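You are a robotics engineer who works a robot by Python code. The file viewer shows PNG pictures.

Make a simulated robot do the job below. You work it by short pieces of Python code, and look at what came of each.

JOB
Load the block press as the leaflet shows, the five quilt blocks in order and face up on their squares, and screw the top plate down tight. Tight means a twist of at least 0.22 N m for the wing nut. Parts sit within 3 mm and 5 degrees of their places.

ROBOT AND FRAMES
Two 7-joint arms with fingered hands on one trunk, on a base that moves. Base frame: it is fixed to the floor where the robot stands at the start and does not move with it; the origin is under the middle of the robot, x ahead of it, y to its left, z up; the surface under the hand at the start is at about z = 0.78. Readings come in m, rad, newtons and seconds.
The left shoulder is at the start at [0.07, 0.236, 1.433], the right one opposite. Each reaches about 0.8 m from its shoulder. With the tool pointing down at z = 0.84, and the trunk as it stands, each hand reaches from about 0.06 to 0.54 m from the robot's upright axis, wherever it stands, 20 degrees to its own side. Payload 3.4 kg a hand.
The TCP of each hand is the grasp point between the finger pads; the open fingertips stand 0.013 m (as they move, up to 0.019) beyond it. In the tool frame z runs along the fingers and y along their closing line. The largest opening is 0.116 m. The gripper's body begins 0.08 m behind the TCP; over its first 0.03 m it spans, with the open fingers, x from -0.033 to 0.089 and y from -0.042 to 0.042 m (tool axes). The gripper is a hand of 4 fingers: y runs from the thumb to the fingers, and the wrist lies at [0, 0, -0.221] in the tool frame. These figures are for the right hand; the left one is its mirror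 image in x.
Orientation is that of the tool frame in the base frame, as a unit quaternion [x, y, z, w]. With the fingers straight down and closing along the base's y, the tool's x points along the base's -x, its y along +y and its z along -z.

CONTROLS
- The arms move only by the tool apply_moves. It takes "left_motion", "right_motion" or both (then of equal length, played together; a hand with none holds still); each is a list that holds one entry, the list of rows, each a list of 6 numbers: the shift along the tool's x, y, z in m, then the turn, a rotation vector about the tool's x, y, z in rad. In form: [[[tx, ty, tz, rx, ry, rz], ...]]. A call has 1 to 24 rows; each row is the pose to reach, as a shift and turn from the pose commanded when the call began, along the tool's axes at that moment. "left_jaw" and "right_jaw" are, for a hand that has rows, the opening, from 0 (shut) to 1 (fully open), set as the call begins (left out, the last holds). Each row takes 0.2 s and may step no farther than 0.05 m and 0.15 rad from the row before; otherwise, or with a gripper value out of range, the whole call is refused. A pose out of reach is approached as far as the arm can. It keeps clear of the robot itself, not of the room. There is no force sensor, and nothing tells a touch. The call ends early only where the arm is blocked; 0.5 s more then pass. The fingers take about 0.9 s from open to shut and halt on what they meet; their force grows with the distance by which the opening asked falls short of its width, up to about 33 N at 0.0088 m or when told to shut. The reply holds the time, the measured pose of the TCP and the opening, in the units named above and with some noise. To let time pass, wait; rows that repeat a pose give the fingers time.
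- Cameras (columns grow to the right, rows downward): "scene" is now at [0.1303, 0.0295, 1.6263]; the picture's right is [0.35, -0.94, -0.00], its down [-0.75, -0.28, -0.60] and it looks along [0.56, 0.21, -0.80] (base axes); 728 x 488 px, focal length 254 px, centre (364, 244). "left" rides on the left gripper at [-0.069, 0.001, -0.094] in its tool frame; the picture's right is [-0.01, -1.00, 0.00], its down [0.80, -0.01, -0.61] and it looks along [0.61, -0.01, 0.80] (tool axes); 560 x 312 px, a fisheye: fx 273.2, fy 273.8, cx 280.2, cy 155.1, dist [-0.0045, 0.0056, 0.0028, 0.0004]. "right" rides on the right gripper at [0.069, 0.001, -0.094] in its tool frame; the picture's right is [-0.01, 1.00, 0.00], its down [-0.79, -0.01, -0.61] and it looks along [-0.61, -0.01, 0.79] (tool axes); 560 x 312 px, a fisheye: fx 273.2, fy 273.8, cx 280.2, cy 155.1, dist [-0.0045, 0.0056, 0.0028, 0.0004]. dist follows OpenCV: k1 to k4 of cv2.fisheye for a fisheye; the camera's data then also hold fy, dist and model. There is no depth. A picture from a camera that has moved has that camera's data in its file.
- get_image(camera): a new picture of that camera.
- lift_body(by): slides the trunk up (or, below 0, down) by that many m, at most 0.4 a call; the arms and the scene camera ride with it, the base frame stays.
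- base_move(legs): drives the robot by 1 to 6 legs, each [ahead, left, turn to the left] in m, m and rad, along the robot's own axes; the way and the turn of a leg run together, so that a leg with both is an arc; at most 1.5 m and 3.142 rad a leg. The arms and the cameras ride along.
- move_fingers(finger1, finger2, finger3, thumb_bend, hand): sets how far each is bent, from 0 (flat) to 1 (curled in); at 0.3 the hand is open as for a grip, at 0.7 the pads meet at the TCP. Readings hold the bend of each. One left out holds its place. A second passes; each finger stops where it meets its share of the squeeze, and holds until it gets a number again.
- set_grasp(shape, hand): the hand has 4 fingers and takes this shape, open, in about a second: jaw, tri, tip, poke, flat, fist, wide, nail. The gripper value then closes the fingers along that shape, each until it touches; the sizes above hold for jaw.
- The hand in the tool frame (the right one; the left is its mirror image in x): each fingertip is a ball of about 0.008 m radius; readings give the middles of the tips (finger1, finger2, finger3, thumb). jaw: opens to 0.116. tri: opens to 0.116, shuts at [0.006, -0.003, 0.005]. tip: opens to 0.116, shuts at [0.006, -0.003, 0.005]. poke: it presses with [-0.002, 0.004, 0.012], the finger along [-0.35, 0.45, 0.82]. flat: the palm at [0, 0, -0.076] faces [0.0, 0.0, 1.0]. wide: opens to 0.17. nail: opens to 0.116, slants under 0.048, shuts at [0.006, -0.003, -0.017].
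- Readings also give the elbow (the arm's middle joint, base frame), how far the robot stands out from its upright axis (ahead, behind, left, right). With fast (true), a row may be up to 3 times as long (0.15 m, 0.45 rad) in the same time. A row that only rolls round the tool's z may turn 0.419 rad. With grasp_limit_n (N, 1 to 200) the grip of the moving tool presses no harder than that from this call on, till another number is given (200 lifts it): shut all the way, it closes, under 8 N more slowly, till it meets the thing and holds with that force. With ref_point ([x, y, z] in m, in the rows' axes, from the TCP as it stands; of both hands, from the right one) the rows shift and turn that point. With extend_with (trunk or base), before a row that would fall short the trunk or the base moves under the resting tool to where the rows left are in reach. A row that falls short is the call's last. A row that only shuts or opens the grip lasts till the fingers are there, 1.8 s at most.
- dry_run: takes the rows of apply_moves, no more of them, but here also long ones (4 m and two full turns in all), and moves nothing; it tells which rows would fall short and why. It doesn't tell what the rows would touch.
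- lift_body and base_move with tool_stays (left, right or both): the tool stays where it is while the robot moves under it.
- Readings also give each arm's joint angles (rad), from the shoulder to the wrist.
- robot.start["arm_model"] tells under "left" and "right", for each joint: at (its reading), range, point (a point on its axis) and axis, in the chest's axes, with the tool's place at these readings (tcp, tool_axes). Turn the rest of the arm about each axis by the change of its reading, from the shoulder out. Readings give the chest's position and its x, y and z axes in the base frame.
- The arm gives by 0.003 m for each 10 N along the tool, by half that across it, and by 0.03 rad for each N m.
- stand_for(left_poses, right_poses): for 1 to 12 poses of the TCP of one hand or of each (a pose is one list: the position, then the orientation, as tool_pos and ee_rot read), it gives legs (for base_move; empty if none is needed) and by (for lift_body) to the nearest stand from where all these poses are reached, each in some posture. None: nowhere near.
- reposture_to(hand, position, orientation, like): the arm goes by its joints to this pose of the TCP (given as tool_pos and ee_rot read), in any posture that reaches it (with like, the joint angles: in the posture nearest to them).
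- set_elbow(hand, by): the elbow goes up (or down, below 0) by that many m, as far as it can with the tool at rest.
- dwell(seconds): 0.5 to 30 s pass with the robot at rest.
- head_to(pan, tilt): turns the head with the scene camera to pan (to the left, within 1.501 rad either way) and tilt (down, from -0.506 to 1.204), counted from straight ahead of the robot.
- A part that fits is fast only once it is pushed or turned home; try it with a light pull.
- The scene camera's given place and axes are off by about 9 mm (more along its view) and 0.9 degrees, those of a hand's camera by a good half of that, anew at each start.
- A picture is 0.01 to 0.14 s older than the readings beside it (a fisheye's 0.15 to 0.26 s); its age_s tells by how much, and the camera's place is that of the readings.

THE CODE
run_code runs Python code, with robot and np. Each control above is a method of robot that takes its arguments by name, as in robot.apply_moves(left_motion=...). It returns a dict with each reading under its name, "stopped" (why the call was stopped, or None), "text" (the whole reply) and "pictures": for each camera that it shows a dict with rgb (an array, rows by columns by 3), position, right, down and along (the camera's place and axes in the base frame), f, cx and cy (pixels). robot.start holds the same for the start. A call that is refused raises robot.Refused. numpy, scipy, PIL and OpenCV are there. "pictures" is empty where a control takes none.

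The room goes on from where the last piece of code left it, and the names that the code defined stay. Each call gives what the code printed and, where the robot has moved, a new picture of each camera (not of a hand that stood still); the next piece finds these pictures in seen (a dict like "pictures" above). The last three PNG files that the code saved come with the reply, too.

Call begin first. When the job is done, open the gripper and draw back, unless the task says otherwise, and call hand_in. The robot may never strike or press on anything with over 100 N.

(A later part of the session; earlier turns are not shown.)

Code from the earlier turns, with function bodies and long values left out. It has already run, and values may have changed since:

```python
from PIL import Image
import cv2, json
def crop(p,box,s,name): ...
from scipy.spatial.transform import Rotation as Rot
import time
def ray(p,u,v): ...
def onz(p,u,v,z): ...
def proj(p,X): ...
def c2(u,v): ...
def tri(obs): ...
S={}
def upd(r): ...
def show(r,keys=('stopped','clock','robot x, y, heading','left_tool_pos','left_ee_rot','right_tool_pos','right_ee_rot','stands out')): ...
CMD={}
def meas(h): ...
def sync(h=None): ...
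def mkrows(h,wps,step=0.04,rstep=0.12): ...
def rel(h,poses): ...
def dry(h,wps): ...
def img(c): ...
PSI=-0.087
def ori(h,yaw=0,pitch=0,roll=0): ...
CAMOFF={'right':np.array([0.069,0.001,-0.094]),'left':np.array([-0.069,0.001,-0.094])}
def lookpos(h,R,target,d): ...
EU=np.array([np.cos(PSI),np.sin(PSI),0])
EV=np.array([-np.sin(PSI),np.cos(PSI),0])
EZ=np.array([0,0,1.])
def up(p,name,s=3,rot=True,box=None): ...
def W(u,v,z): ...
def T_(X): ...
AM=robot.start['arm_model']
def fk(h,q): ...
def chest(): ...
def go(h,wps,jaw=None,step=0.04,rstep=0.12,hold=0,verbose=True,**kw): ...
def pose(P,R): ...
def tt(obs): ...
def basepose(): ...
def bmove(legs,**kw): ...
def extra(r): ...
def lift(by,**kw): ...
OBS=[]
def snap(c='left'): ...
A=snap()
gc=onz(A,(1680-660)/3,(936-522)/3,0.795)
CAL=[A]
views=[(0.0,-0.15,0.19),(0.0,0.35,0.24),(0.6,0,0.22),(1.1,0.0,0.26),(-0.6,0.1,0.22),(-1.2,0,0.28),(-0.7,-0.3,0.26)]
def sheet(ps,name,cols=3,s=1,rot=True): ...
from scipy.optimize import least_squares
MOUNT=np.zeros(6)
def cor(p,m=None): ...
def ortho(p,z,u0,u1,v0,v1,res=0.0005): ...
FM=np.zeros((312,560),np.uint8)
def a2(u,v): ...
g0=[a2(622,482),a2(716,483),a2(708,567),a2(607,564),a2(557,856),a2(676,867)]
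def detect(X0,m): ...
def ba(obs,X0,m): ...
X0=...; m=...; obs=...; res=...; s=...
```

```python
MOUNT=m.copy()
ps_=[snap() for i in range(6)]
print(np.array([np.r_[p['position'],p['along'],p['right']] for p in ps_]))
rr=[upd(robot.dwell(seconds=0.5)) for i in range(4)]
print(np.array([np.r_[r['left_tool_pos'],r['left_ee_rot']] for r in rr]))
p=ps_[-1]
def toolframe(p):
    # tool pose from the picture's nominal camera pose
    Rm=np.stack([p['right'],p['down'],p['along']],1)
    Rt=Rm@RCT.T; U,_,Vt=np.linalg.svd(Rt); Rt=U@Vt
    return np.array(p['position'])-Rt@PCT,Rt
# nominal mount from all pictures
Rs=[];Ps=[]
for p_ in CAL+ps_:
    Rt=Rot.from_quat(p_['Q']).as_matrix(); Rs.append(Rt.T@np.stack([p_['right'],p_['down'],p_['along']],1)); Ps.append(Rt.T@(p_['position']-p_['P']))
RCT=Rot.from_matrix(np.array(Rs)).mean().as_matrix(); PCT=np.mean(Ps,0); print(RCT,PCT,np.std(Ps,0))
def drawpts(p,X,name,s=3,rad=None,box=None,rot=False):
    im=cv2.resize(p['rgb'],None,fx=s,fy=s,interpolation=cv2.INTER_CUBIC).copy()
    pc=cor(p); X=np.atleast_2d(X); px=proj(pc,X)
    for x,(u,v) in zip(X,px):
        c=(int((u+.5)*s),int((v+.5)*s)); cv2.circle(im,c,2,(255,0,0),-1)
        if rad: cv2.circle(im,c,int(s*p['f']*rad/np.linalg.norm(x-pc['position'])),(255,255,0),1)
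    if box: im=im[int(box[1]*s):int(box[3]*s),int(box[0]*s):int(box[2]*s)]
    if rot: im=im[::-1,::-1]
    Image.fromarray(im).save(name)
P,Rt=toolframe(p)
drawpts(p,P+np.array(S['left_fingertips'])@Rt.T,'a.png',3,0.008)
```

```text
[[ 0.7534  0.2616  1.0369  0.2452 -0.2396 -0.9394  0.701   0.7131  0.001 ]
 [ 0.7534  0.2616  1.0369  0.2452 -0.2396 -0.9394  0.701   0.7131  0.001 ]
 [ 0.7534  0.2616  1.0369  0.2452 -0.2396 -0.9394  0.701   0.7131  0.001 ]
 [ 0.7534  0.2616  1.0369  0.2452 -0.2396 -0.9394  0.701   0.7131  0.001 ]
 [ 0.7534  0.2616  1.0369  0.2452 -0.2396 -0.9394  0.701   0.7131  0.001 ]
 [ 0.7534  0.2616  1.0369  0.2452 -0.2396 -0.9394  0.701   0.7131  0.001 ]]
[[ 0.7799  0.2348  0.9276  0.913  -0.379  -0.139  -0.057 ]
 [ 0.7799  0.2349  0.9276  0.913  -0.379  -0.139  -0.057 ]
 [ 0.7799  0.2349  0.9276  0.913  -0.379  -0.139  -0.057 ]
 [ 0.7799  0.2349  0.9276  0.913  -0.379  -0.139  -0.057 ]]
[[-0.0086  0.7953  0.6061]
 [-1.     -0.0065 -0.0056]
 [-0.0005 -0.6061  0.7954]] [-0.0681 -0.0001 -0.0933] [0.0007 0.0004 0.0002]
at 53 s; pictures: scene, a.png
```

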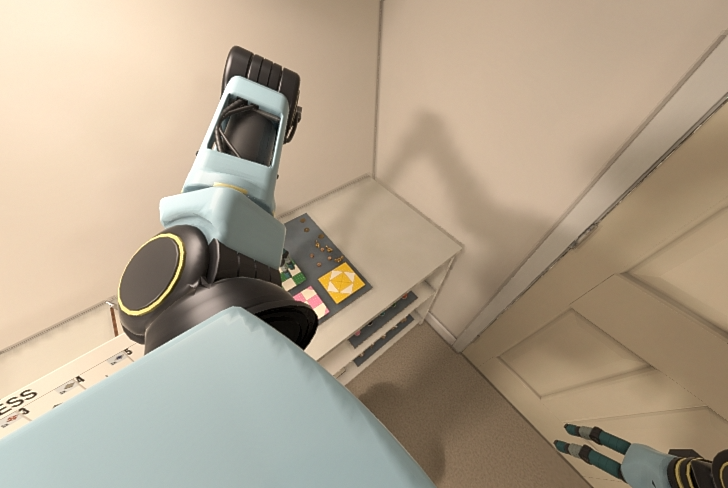

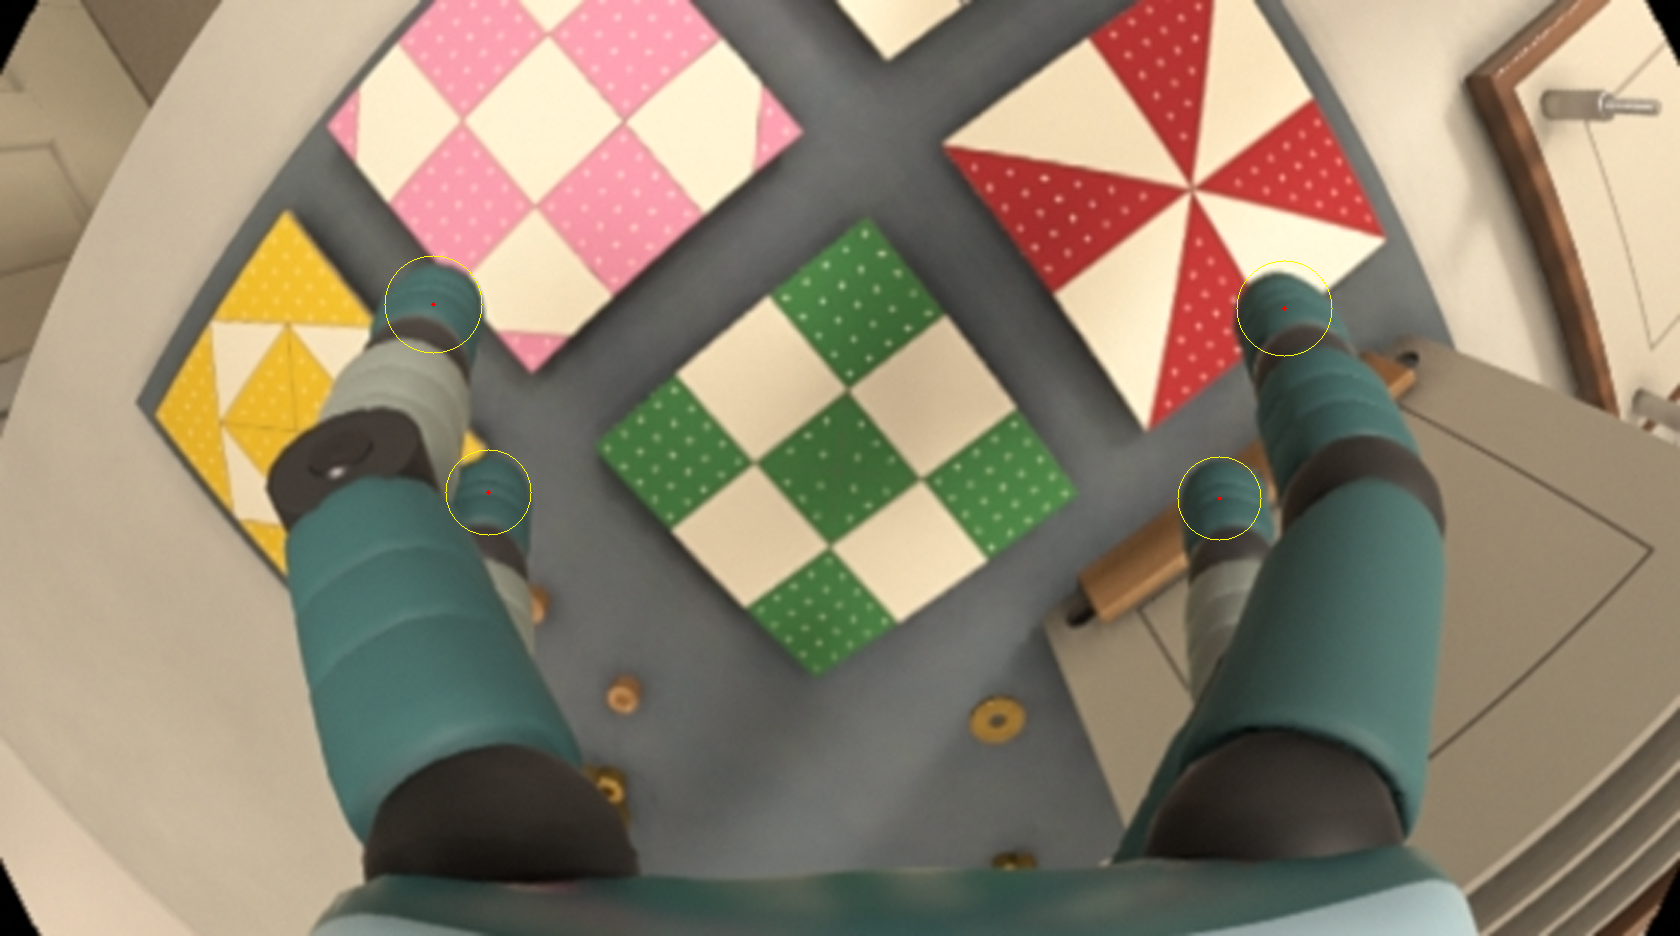

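```python
print(CAL[-1]['position'],ps_[-1]['position'],CAL[-1]['P'],ps_[-1]['P'],S['left_tool_pos'])
def withpose(p,P,Rt):
    q=dict(p); Rm=Rt@RCT; q['position']=P+Rt@PCT; q['right'],q['down'],q['along']=Rm[:,0],Rm[:,1],Rm[:,2]; return q
CAL0=list(CAL)
def src(p,wp,wr):
    P1,R1=toolframe(p); P2,R2=p['P'],Rot.from_quat(p['Q']); P3,R3=p['cmd']
    P=wp[0]*P1+wp[1]*P2+wp[2]*P3
    R=Rot.concatenate([Rot.from_matrix(R1),R2,R3]).mean(weights=np.array(wr)+1e-9)
    return withpose(p,P,R.as_matrix())
for w in [(1,0,0),(0,1,0),(0,0,1),(.5,.5,0),(.5,0,.5),(.34,.33,.33)]:
    CAL=[src(p,w,w) for p in CAL0]
    s=ba(obs,X0,MOUNT); res=s.fun[:2*len(obs)]; print(w,s.x[:6],np.sqrt(np.mean(res**2)),T_(s.x[6:9]))
CAL=CAL0
for p in CAL: 
    P1,R1=toolframe(p); print(np.round((P1-p['P'])*1e3,1),np.round((Rot.from_matrix(R1)*Rot.from_quat(p['Q']).inv()).as_rotvec()*1e3,1), np.round((P1-p['cmd'][0])*1e3,1),np.round((Rot.from_matrix(R1)*p['cmd'][1].inv()).as_rotvec()*1e3,1))
```

```text
[0.7534 0.2616 1.0369] [0.7534 0.2616 1.0369] [0.7798 0.235  0.9277] [0.7798 0.235  0.9277] [0.7799, 0.2349, 0.9276]
(1, 0, 0) [-0.0045  0.0035 -0.0058 -0.0075  0.0059 -0.002 ] 0.6649449977282953 [0.8158 0.2825 0.802 ]
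(0, 1, 0) [-0.0039  0.0012 -0.0065 -0.0065  0.0039  0.0019] 0.6781375891308171 [0.8156 0.2829 0.7983]
(0, 0, 1) [-0.0043  0.0001 -0.006  -0.0137  0.0032 -0.0069] 0.7476763153707511 [0.8154 0.282  0.8   ]
(0.5, 0.5, 0) [-0.0042  0.0025 -0.006  -0.0066  0.005   0.0009] 0.6193709491505561 [0.8157 0.2827 0.8001]
(0.5, 0, 0.5) [-0.0044  0.0018 -0.006  -0.0108  0.0044 -0.0049] 0.6744910313065081 [0.8156 0.2823 0.801 ]
(0.34, 0.33, 0.33) [-0.0043  0.0017 -0.006  -0.0091  0.0044 -0.0017] 0.6364765013825261 [0.8156 0.2824 0.8001]
[0.6 0.6 0.4] [ 0.4 -0.9  1.1] [-0.3  1.1 -1.2] [-1.7 -2.8 -3.9]
[-0.8  0.2  0.5] [-1.7 -0.8  0.3] [-0.3  0.4 -0.7] [-2.1 -0.5  1. ]
[1.5 0.3 0.6] [-1.8 -0.6  0.8] [ 1.2  0.5 -1. ] [-4.7 -2.5 -0.1]
[ 0.5 -0.4 -0.3] [-4.1  0.2  2.1] [ 0.3 -0.1 -1.6] [-3.1 -3.7  0.9]
[-0.1 -0.6 -0.4] [ 0.5 -0.2 -0.6] [ 1.2  0.3 -0.4] [5.  0.  1.3]
[ 1.1 -0.1  0.7] [-4.2  0.2 -0.6] [ 0.4  0.9 -0.2] [-1.4 -2.7  0.7]
[-0.2  1.3  0.2] [ 0.1 -2.2  1.2] [-0.2  1.  -0.9] [ 0.5 -5.  -1.6]
[-0.2 -0.  -0.1] [ 0.9 -0.1 -1. ] [-0.1  0.6 -1.1] [-0.5  2.3  2.1]
at 53 s; pictures: none, as the robot has not moved
```

```python
CAL=[src(p,(.5,.5,0),(.5,.5,0)) for p in CAL0]
s=ba(obs,X0,MOUNT); MOUNT=s.x[:6].copy(); print(MOUNT)
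def snap(c='left'):
    r=robot.get_image(camera=c); p=r['pictures'][c]
    if c=='left':
        p['P']=np.array(S[c+'_tool_pos']); p['Q']=np.array(S[c+'_ee_rot']); p['cmd']=CMD[c]; p['q']=S[c+'_joint angles']; p['tips']=np.array(S['left_fingertips'])
        p=src(p,(.5,.5,0),(.5,.5,0))
    OBS.append(p); return p
def tt(obs):
    X,e=tri([(cor(p),u,v) for p,u,v in obs]); return T_(X),np.array(e).tolist()
def oz(p,u,v,z): return T_(onz(cor(p),u,v,z))
go('left',[(W(0.62,0.15,1.0),ori('left',0.3)),(W(0.45,0.05,0.95),ori('left',np.pi/2))],hold=1)
B1=snap(); up(B1,'a.png',3,False)
```

```text
[-0.0042  0.0025 -0.006  -0.0066  0.005   0.0009]
NOTE: None ['left hand out of reach, approached as far as the arm can: row 9 (row 9: joint 2, 7 at its end (1 is at the shoulder); short by 0.011 m and 0.052 rad)']
left at uvz [0.6264 0.158  0.9953] err mm [0. 0. 0.] rot err [0. 0. 0.] gap 0.1162 t 55.4
at 55 s; pictures: scene, left, a.png
```

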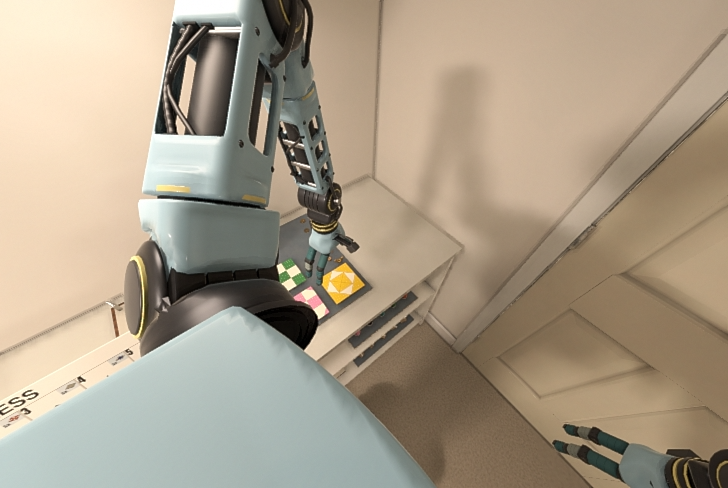

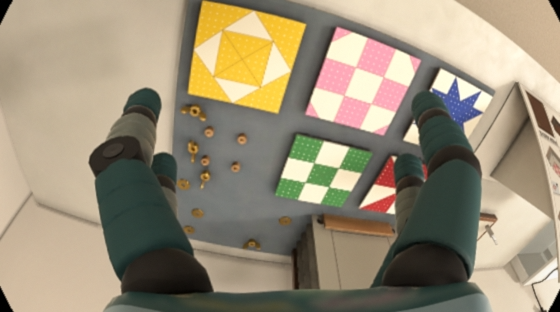

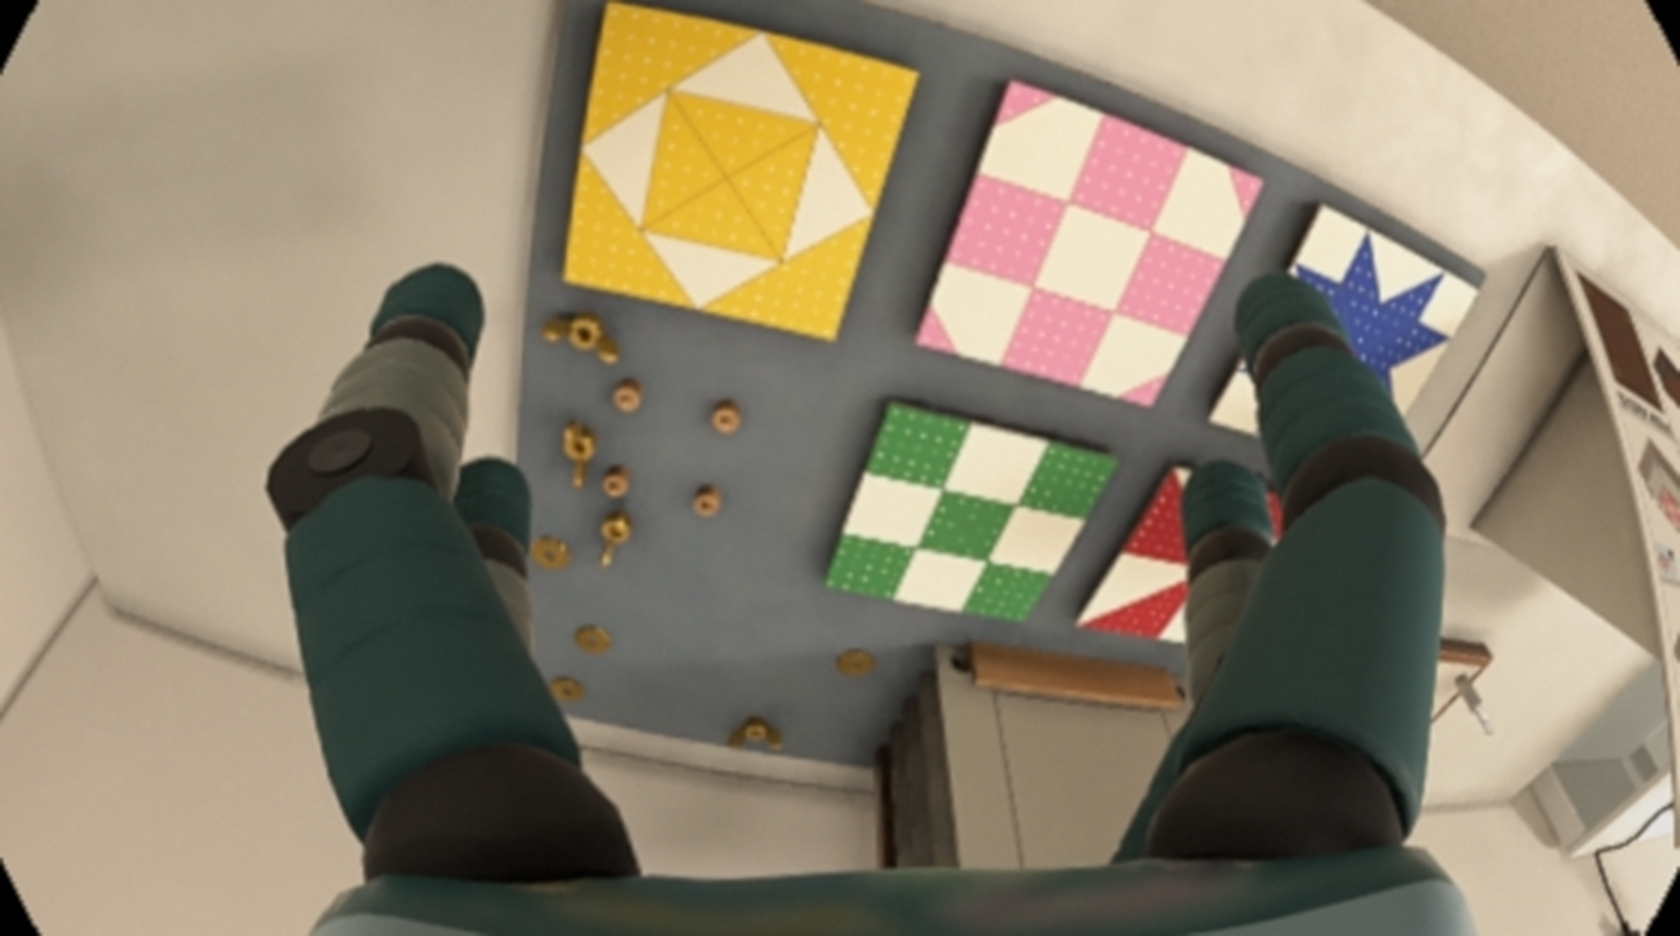

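```python
print(S['left_joint angles'],T_(S['left_elbow']))
for p in CAL0: print(p['q'])
LIM=np.array(AM['left']['range'])
def chest_of(bu,bv,bh,z):
    A=Rot.from_euler('z',bh+PSI).as_matrix(); return W(bu,bv,z)+A@np.array([0.004,0,0]),A
def fkw(q,ch=None,h='left'):
    c,A=chest() if ch is None else ch
    P,R,pts,ax=fk(h,q); return c+A@P,A@R,c+pts@A.T,ax@A.T
def ik(P,R,q0,ch=None,elb=None,h='left',iters=60,wc=0.0):
    q=np.array(q0,float); Rm=R.as_matrix()
    for it in range(iters):
        p,r,pts,ax=fkw(q,ch,h)
        e=np.r_[P-p,0.25*Rot.from_matrix(Rm@r.T).as_rotvec()]
        J=np.vstack([np.cross(ax,p-pts).T,0.25*ax.T])
        dq=J.T@np.linalg.solve(J@J.T+1e-5*np.eye(6),e)
        if elb is not None and it<iters-10:
            Je=np.zeros((3,7)); Je[:,:3]=np.cross(ax[:3],pts[3]-pts[:3]).T
            N=np.eye(7)-np.linalg.pinv(J)@J
            dq+=N@(Je.T@(elb-pts[3]))*4
        n=np.abs(dq).max()
        if n>0.3: dq*=0.3/n
        q=np.clip(q+dq,LIM[:,0]+0.03,LIM[:,1]-0.03)
        if n<1e-4: break
    p,r,pts,ax=fkw(q,ch,h)
    return q,np.linalg.norm(P-p)+0.25*Rot.from_matrix(Rm@r.T).magnitude(),pts
def selfmotion(P,R,ch=None,n=60,seed=0):
    rng=np.random.default_rng(seed); out=[]
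    for k in range(n):
        q,e,pts=ik(P,R,rng.uniform(LIM[:,0],LIM[:,1]),ch)
        if e<1e-3: out.append((q,pts))
    out.sort(key=lambda a:(np.sign(a[0][5]),a[0][2]))
    return out
def marg(q): return np.minimum(q-LIM[:,0],LIM[:,1]-q).min()
t0=time.time()
for q,pts in selfmotion(W(0.62,0.15,1.0),ori('left',0.3),n=30): print(np.round(q,2),T_(pts[3]),round(marg(q),2))
print(time.time()-t0)
```

```text
[-0.656, 2.574, -0.541, 2.189, -0.305, 0.133, 2.943] [0.6009 0.2165 1.5142]
[0.648, 1.885, -1.494, 2.009, 1.449, -0.723, 0.197]
[0.648, 1.684, -1.84, 1.518, 2.225, -0.485, -0.675]
[0.538, 1.62, -1.763, 2.046, 0.431, -0.848, 1.154]
[0.588, 1.723, -1.658, 1.723, 1.548, -0.499, 0.62]
[0.644, 1.728, -1.543, 1.682, 1.632, -0.675, 1.037]
[0.49, 1.826, -1.824, 1.894, 0.806, -0.253, 0.108]
[-0.391, 2.042, -1.309, 1.92, 1.077, 0.178, -0.569]
[-1.152, 2.304, -0.785, 1.639, 0.654, 0.67, 0.763]
[ 1.64  1.83 -2.1   2.19  1.27 -1.21  0.73] [0.7114 0.4174 1.3357] 0.32
[-0.62  0.83  0.49  2.19  0.95 -1.71  0.48] [0.6521 0.4521 1.1967] 0.3
[-0.69  0.91  0.51  2.19  1.01 -1.63  0.53] [0.6664 0.4513 1.2174] 0.32
[-0.37  0.47  0.51  2.19  0.63 -1.98  0.21] [0.5764 0.4351 1.1227] 0.03
[ 1.95 -0.19  2.35  2.19 -1.49 -0.8  -1.57] [0.4054 0.1137 1.4348] 0.21
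[-0.08  1.99 -0.65  2.19 -1.62  0.74 -2.32] [0.6972 0.3406 1.4463] 0.32
[-0.59  0.8   0.49  2.19 -2.22  1.73 -2.68] [0.6471 0.4519 1.19  ] 0.28
[-0.62  0.84  0.49  2.19 -2.19  1.7  -2.65] [0.6535 0.4521 1.1985] 0.31
1.6021077632904053
at 55 s; pictures: none, as the robot has not moved
```

```python
def repo(h,P,R,like=None):
    kw={} if like is None else dict(like=[float(x) for x in like])
    r=upd(robot.reposture_to(hand=h,position=[float(x) for x in P],orientation=[float(x) for x in R.as_quat()],**kw))
    ex=extra(r)
    if ex or r['stopped']: print('NOTE',r['stopped'],ex); sync(h)
    else: CMD[h]=(np.array(P),R)
    Pm,Rm=meas(h); print(h,'at',T_(Pm),'q',S[h+'_joint angles'],'elbow',T_(S[h+'_elbow']),'t',S['clock'])
    return r
P=W(0.45,0.0,0.98); R=ori('left',1.4)
q,e,pts=ik(P,R,[0.7,0.8,-0.9,1.7,1.0,-1.4,2.0]); print(q,e,T_(pts[3]))
repo('left',P,R,q)
B1=snap(); up(B1,'a.png',3,False)
```

```text
[ 0.6625  0.8856 -0.9172  1.8016  1.0345 -1.5772  2.1396] 4.445493816926552e-11 [0.6364 0.2408 1.2142]
left at [0.4492 0.0014 0.9809] q [0.637, 0.887, -0.888, 1.82, 1.025, -1.587, 2.142] elbow [0.6355 0.245  1.212 ] t 58.4
at 58 s; pictures: scene, left, a.png
```

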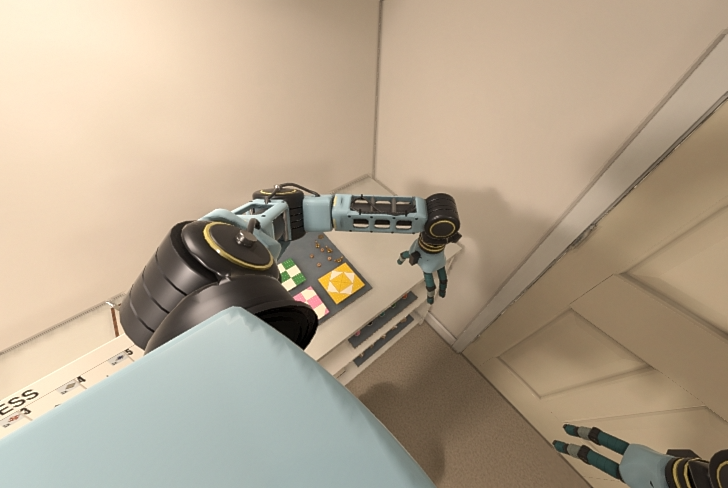

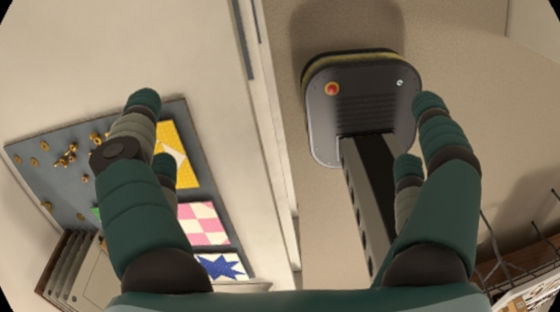

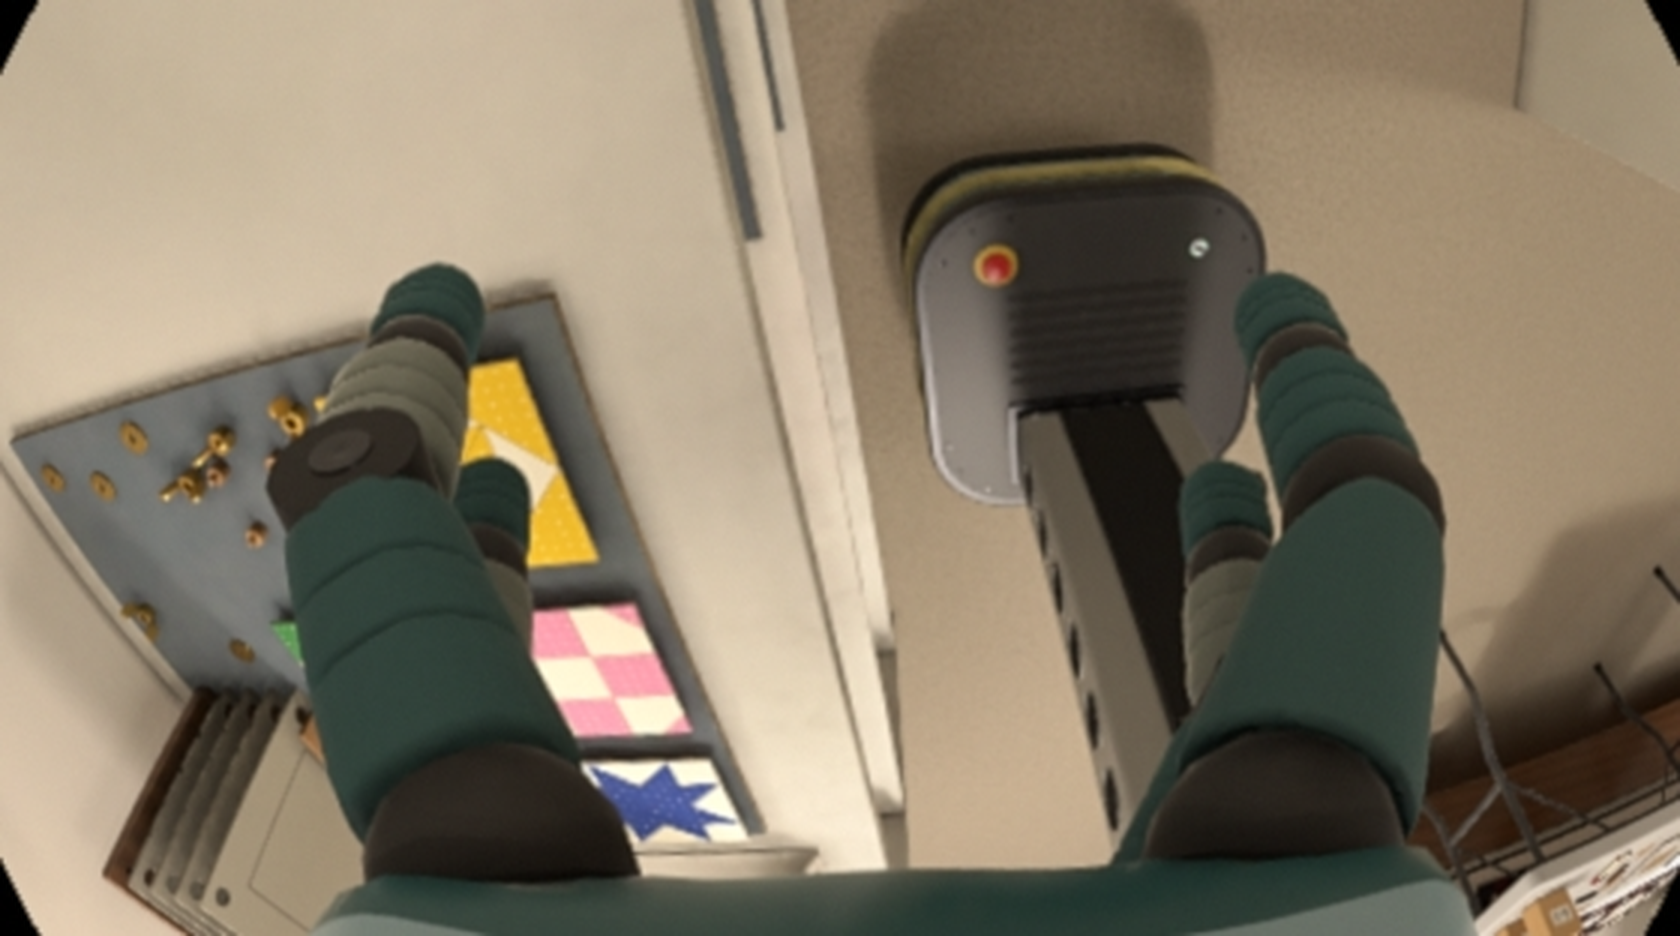

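```python
def a3(u,v,s=3): return (u/s-0.5,v/s-0.5)
print('top edge',[oz(B1,*a3(*x),0.78) for x in[(690,30),(770,370),(835,650),(885,860)]])
for z in (0.05,0.12): print('bottom shelf',z,[oz(B1,*a3(*x),z) for x in[(789,10),(830,260),(865,480),(891,620)]])
for z in (0.05,0.12,0.2): print('base side',z,[oz(B1,*a3(*x),z) for x in[(903,250),(910,320),(920,400),(932,460)]])
print(oz(B1,*a3(996,265),0.224),oz(B1,*a3(1199,248),0.224),basepose())
print('mat',oz(B1,*a3(553,295),0.785),oz(B1,*a3(12,440),0.785),oz(B1,*a3(760,835),0.785))
```

```text
top edge [array([ 0.4987, -0.0425,  0.78  ]), array([0.4982, 0.1026, 0.78  ]), array([0.5007, 0.2879, 0.78  ]), array([0.5057, 0.5741, 0.78  ])]
bottom shelf 0.05 [array([0.513 , 0.0225, 0.05  ]), array([0.5194, 0.3643, 0.05  ]), array([0.5264, 0.7472, 0.05  ]), array([0.5247, 1.0884, 0.05  ])]
bottom shelf 0.12 [array([0.5082, 0.0163, 0.12  ]), array([0.5141, 0.3348, 0.12  ]), array([0.5207, 0.6917, 0.12  ]), array([0.5191, 1.0097, 0.12  ])]
base side 0.05 [array([0.4198, 0.3649, 0.05  ]), array([0.423 , 0.4728, 0.05  ]), array([0.4233, 0.6092, 0.05  ]), array([0.4159, 0.7247, 0.05  ])]
base side 0.12 [array([0.4213, 0.3354, 0.12  ]), array([0.4243, 0.4359, 0.12  ]), array([0.4246, 0.5631, 0.12  ]), array([0.4176, 0.6707, 0.12  ])]
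base side 0.2 [array([0.4231, 0.3017, 0.2   ]), array([0.4258, 0.3938, 0.2   ]), array([0.426 , 0.5104, 0.2   ]), array([0.4197, 0.609 , 0.2   ])]
[0.32   0.3245 0.224 ] [0.07   0.3287 0.224 ] [ 0.2055  0.4469 -1.583 ]
mat [0.5786 0.0481 0.785 ] [1.0241 0.0414 0.785 ] [0.5951 0.5009 0.785 ]
at 58 s; pictures: none, as the robot has not moved
```

```python
bmove([[0.12,0.047,0]])
def st(h='left'): print('q',S[h+'_joint angles'],'elbow',T_(S[h+'_elbow']),'chest z',S['chest position'][2])
go('left',[(W(0.70,0.05,0.98),ori('left',1.4))]); st()
go('left',[(W(0.93,0.12,0.93),ori('left',np.pi/2,0.35))],hold=1); st()
K1=snap(); up(K1,'a.png',3)
```

```text
base u,v,h [ 0.2493  0.3251 -1.581 ] t 60.6
left at uvz [0.7007 0.0499 0.9785] err mm [ 0.7 -0.1 -1.5] rot err [ 0.     0.003 -0.   ] gap 0.1162 t 62.7
q [0.208, 1.922, -0.993, 2.129, 1.477, -0.744, 1.794] elbow [0.7507 0.2487 1.4256] chest z 1.354
left at uvz [0.9309 0.1203 0.9293] err mm [ 0.9  0.3 -0.7] rot err [-0.003  0.006  0.002] gap 0.1162 t 64.8
q [0.22, 1.503, -0.976, 0.997, 1.758, -1.199, 1.018] elbow [0.7574 0.2248 1.3163] chest z 1.354
at 65 s; pictures: scene, right, left, a.png
```

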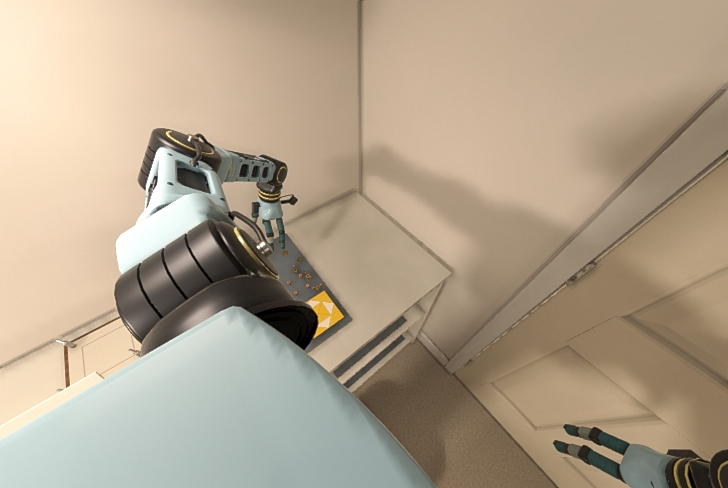

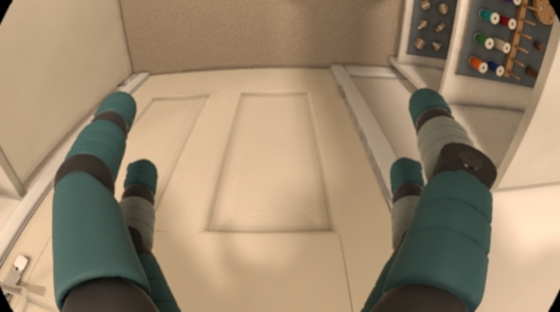

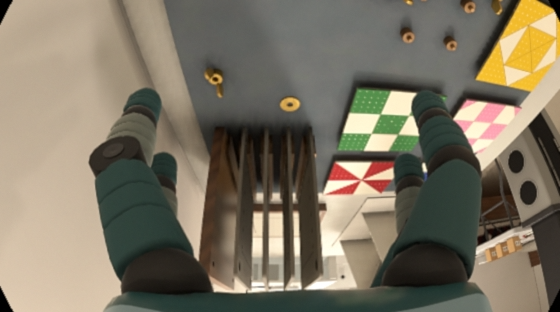

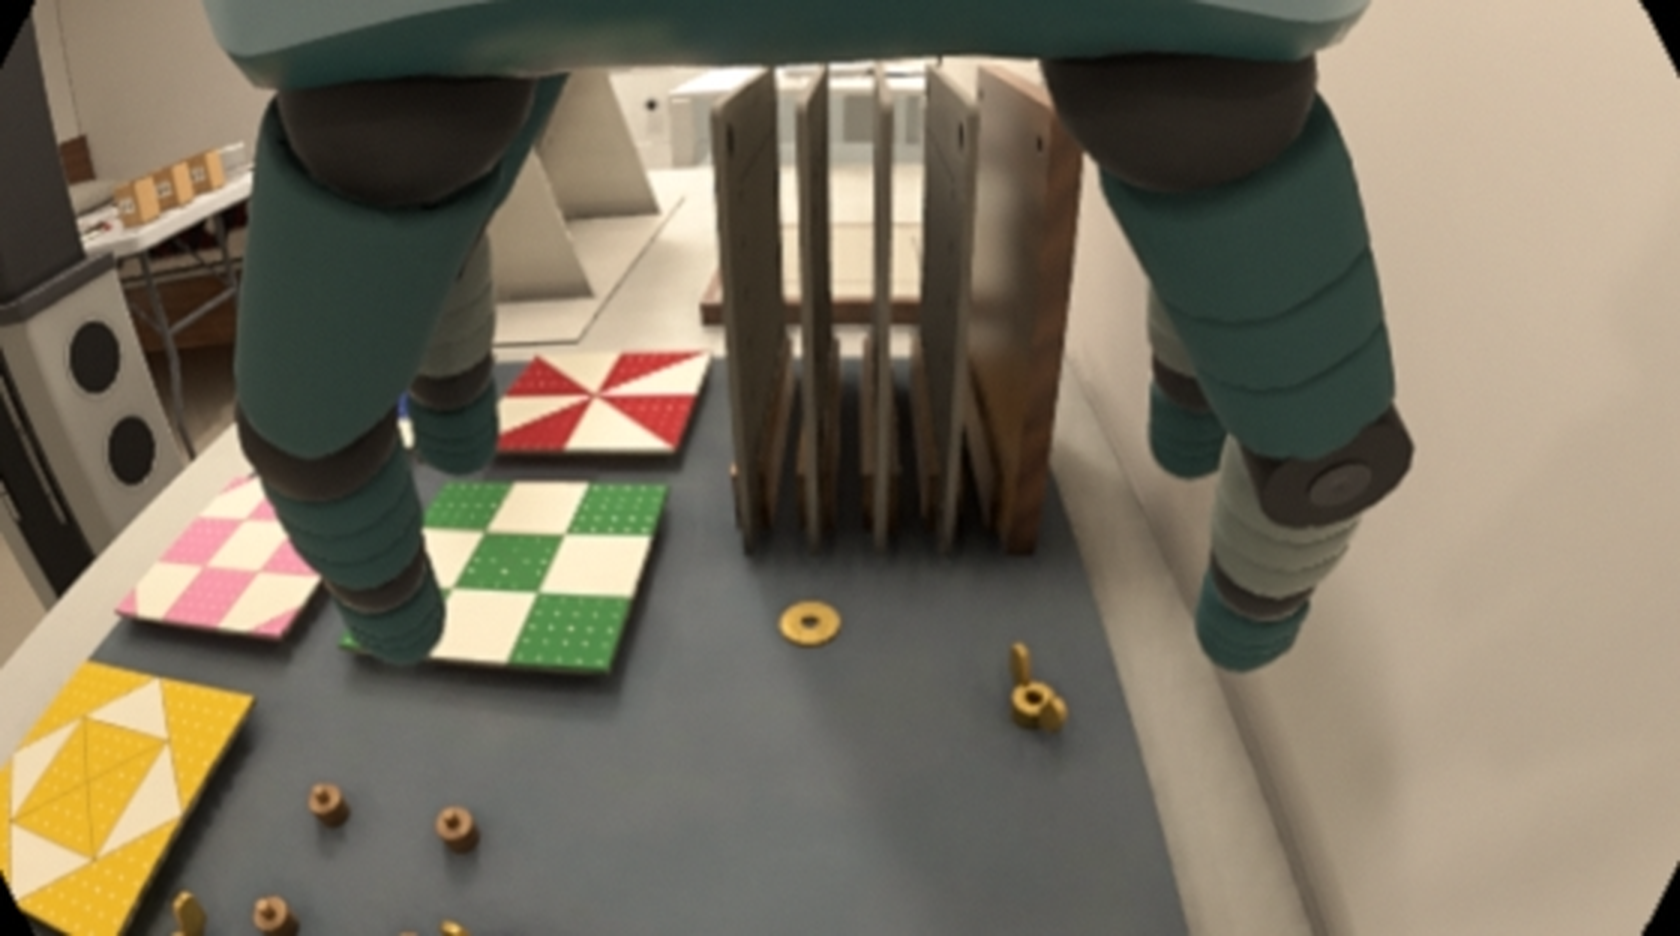

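```python
go('left',[(W(0.93,0.20,1.01),ori('left',np.pi/2,0.25))],hold=1); st()
K2=snap()
go('left',[(W(0.85,0.19,0.99),ori('left',0.9,0.25))],hold=1); st()
K3=snap()
go('left',[(W(0.85,0.12,0.88),ori('left',0.0,-0.1))],hold=1); st()
K4=snap()
up(K2,'a.png');up(K3,'b.png');up(K4,'c.png')
```

```text
left at uvz [0.9314 0.1999 1.0083] err mm [ 1.4 -0.1 -1.7] rot err [-0.    -0.001  0.001] gap 0.1162 t 66.2
q [0.223, 2.004, -1.353, 1.435, 2.215, -0.887, 0.831] elbow [0.7472 0.2638 1.4398] chest z 1.3507
left at uvz [0.8504 0.1904 0.9891] err mm [ 0.4  0.4 -0.9] rot err [ 0.003  0.001 -0.001] gap 0.1162 t 67.9
q [0.112, 2.149, -1.304, 1.937, 1.737, -0.56, 0.806] elbow [0.7303 0.2561 1.4741] chest z 1.3507
left at uvz [0.8502 0.1189 0.8794] err mm [ 0.2 -1.1 -0.6] rot err [-0.002  0.002  0.001] gap 0.1162 t 70.5
q [0.436, 1.688, -1.538, 1.407, 2.229, -0.599, -0.688] elbow [0.7616 0.2519 1.3541] chest z 1.3507
at 70 s; pictures: scene, left, a.png, b.png, c.png
```

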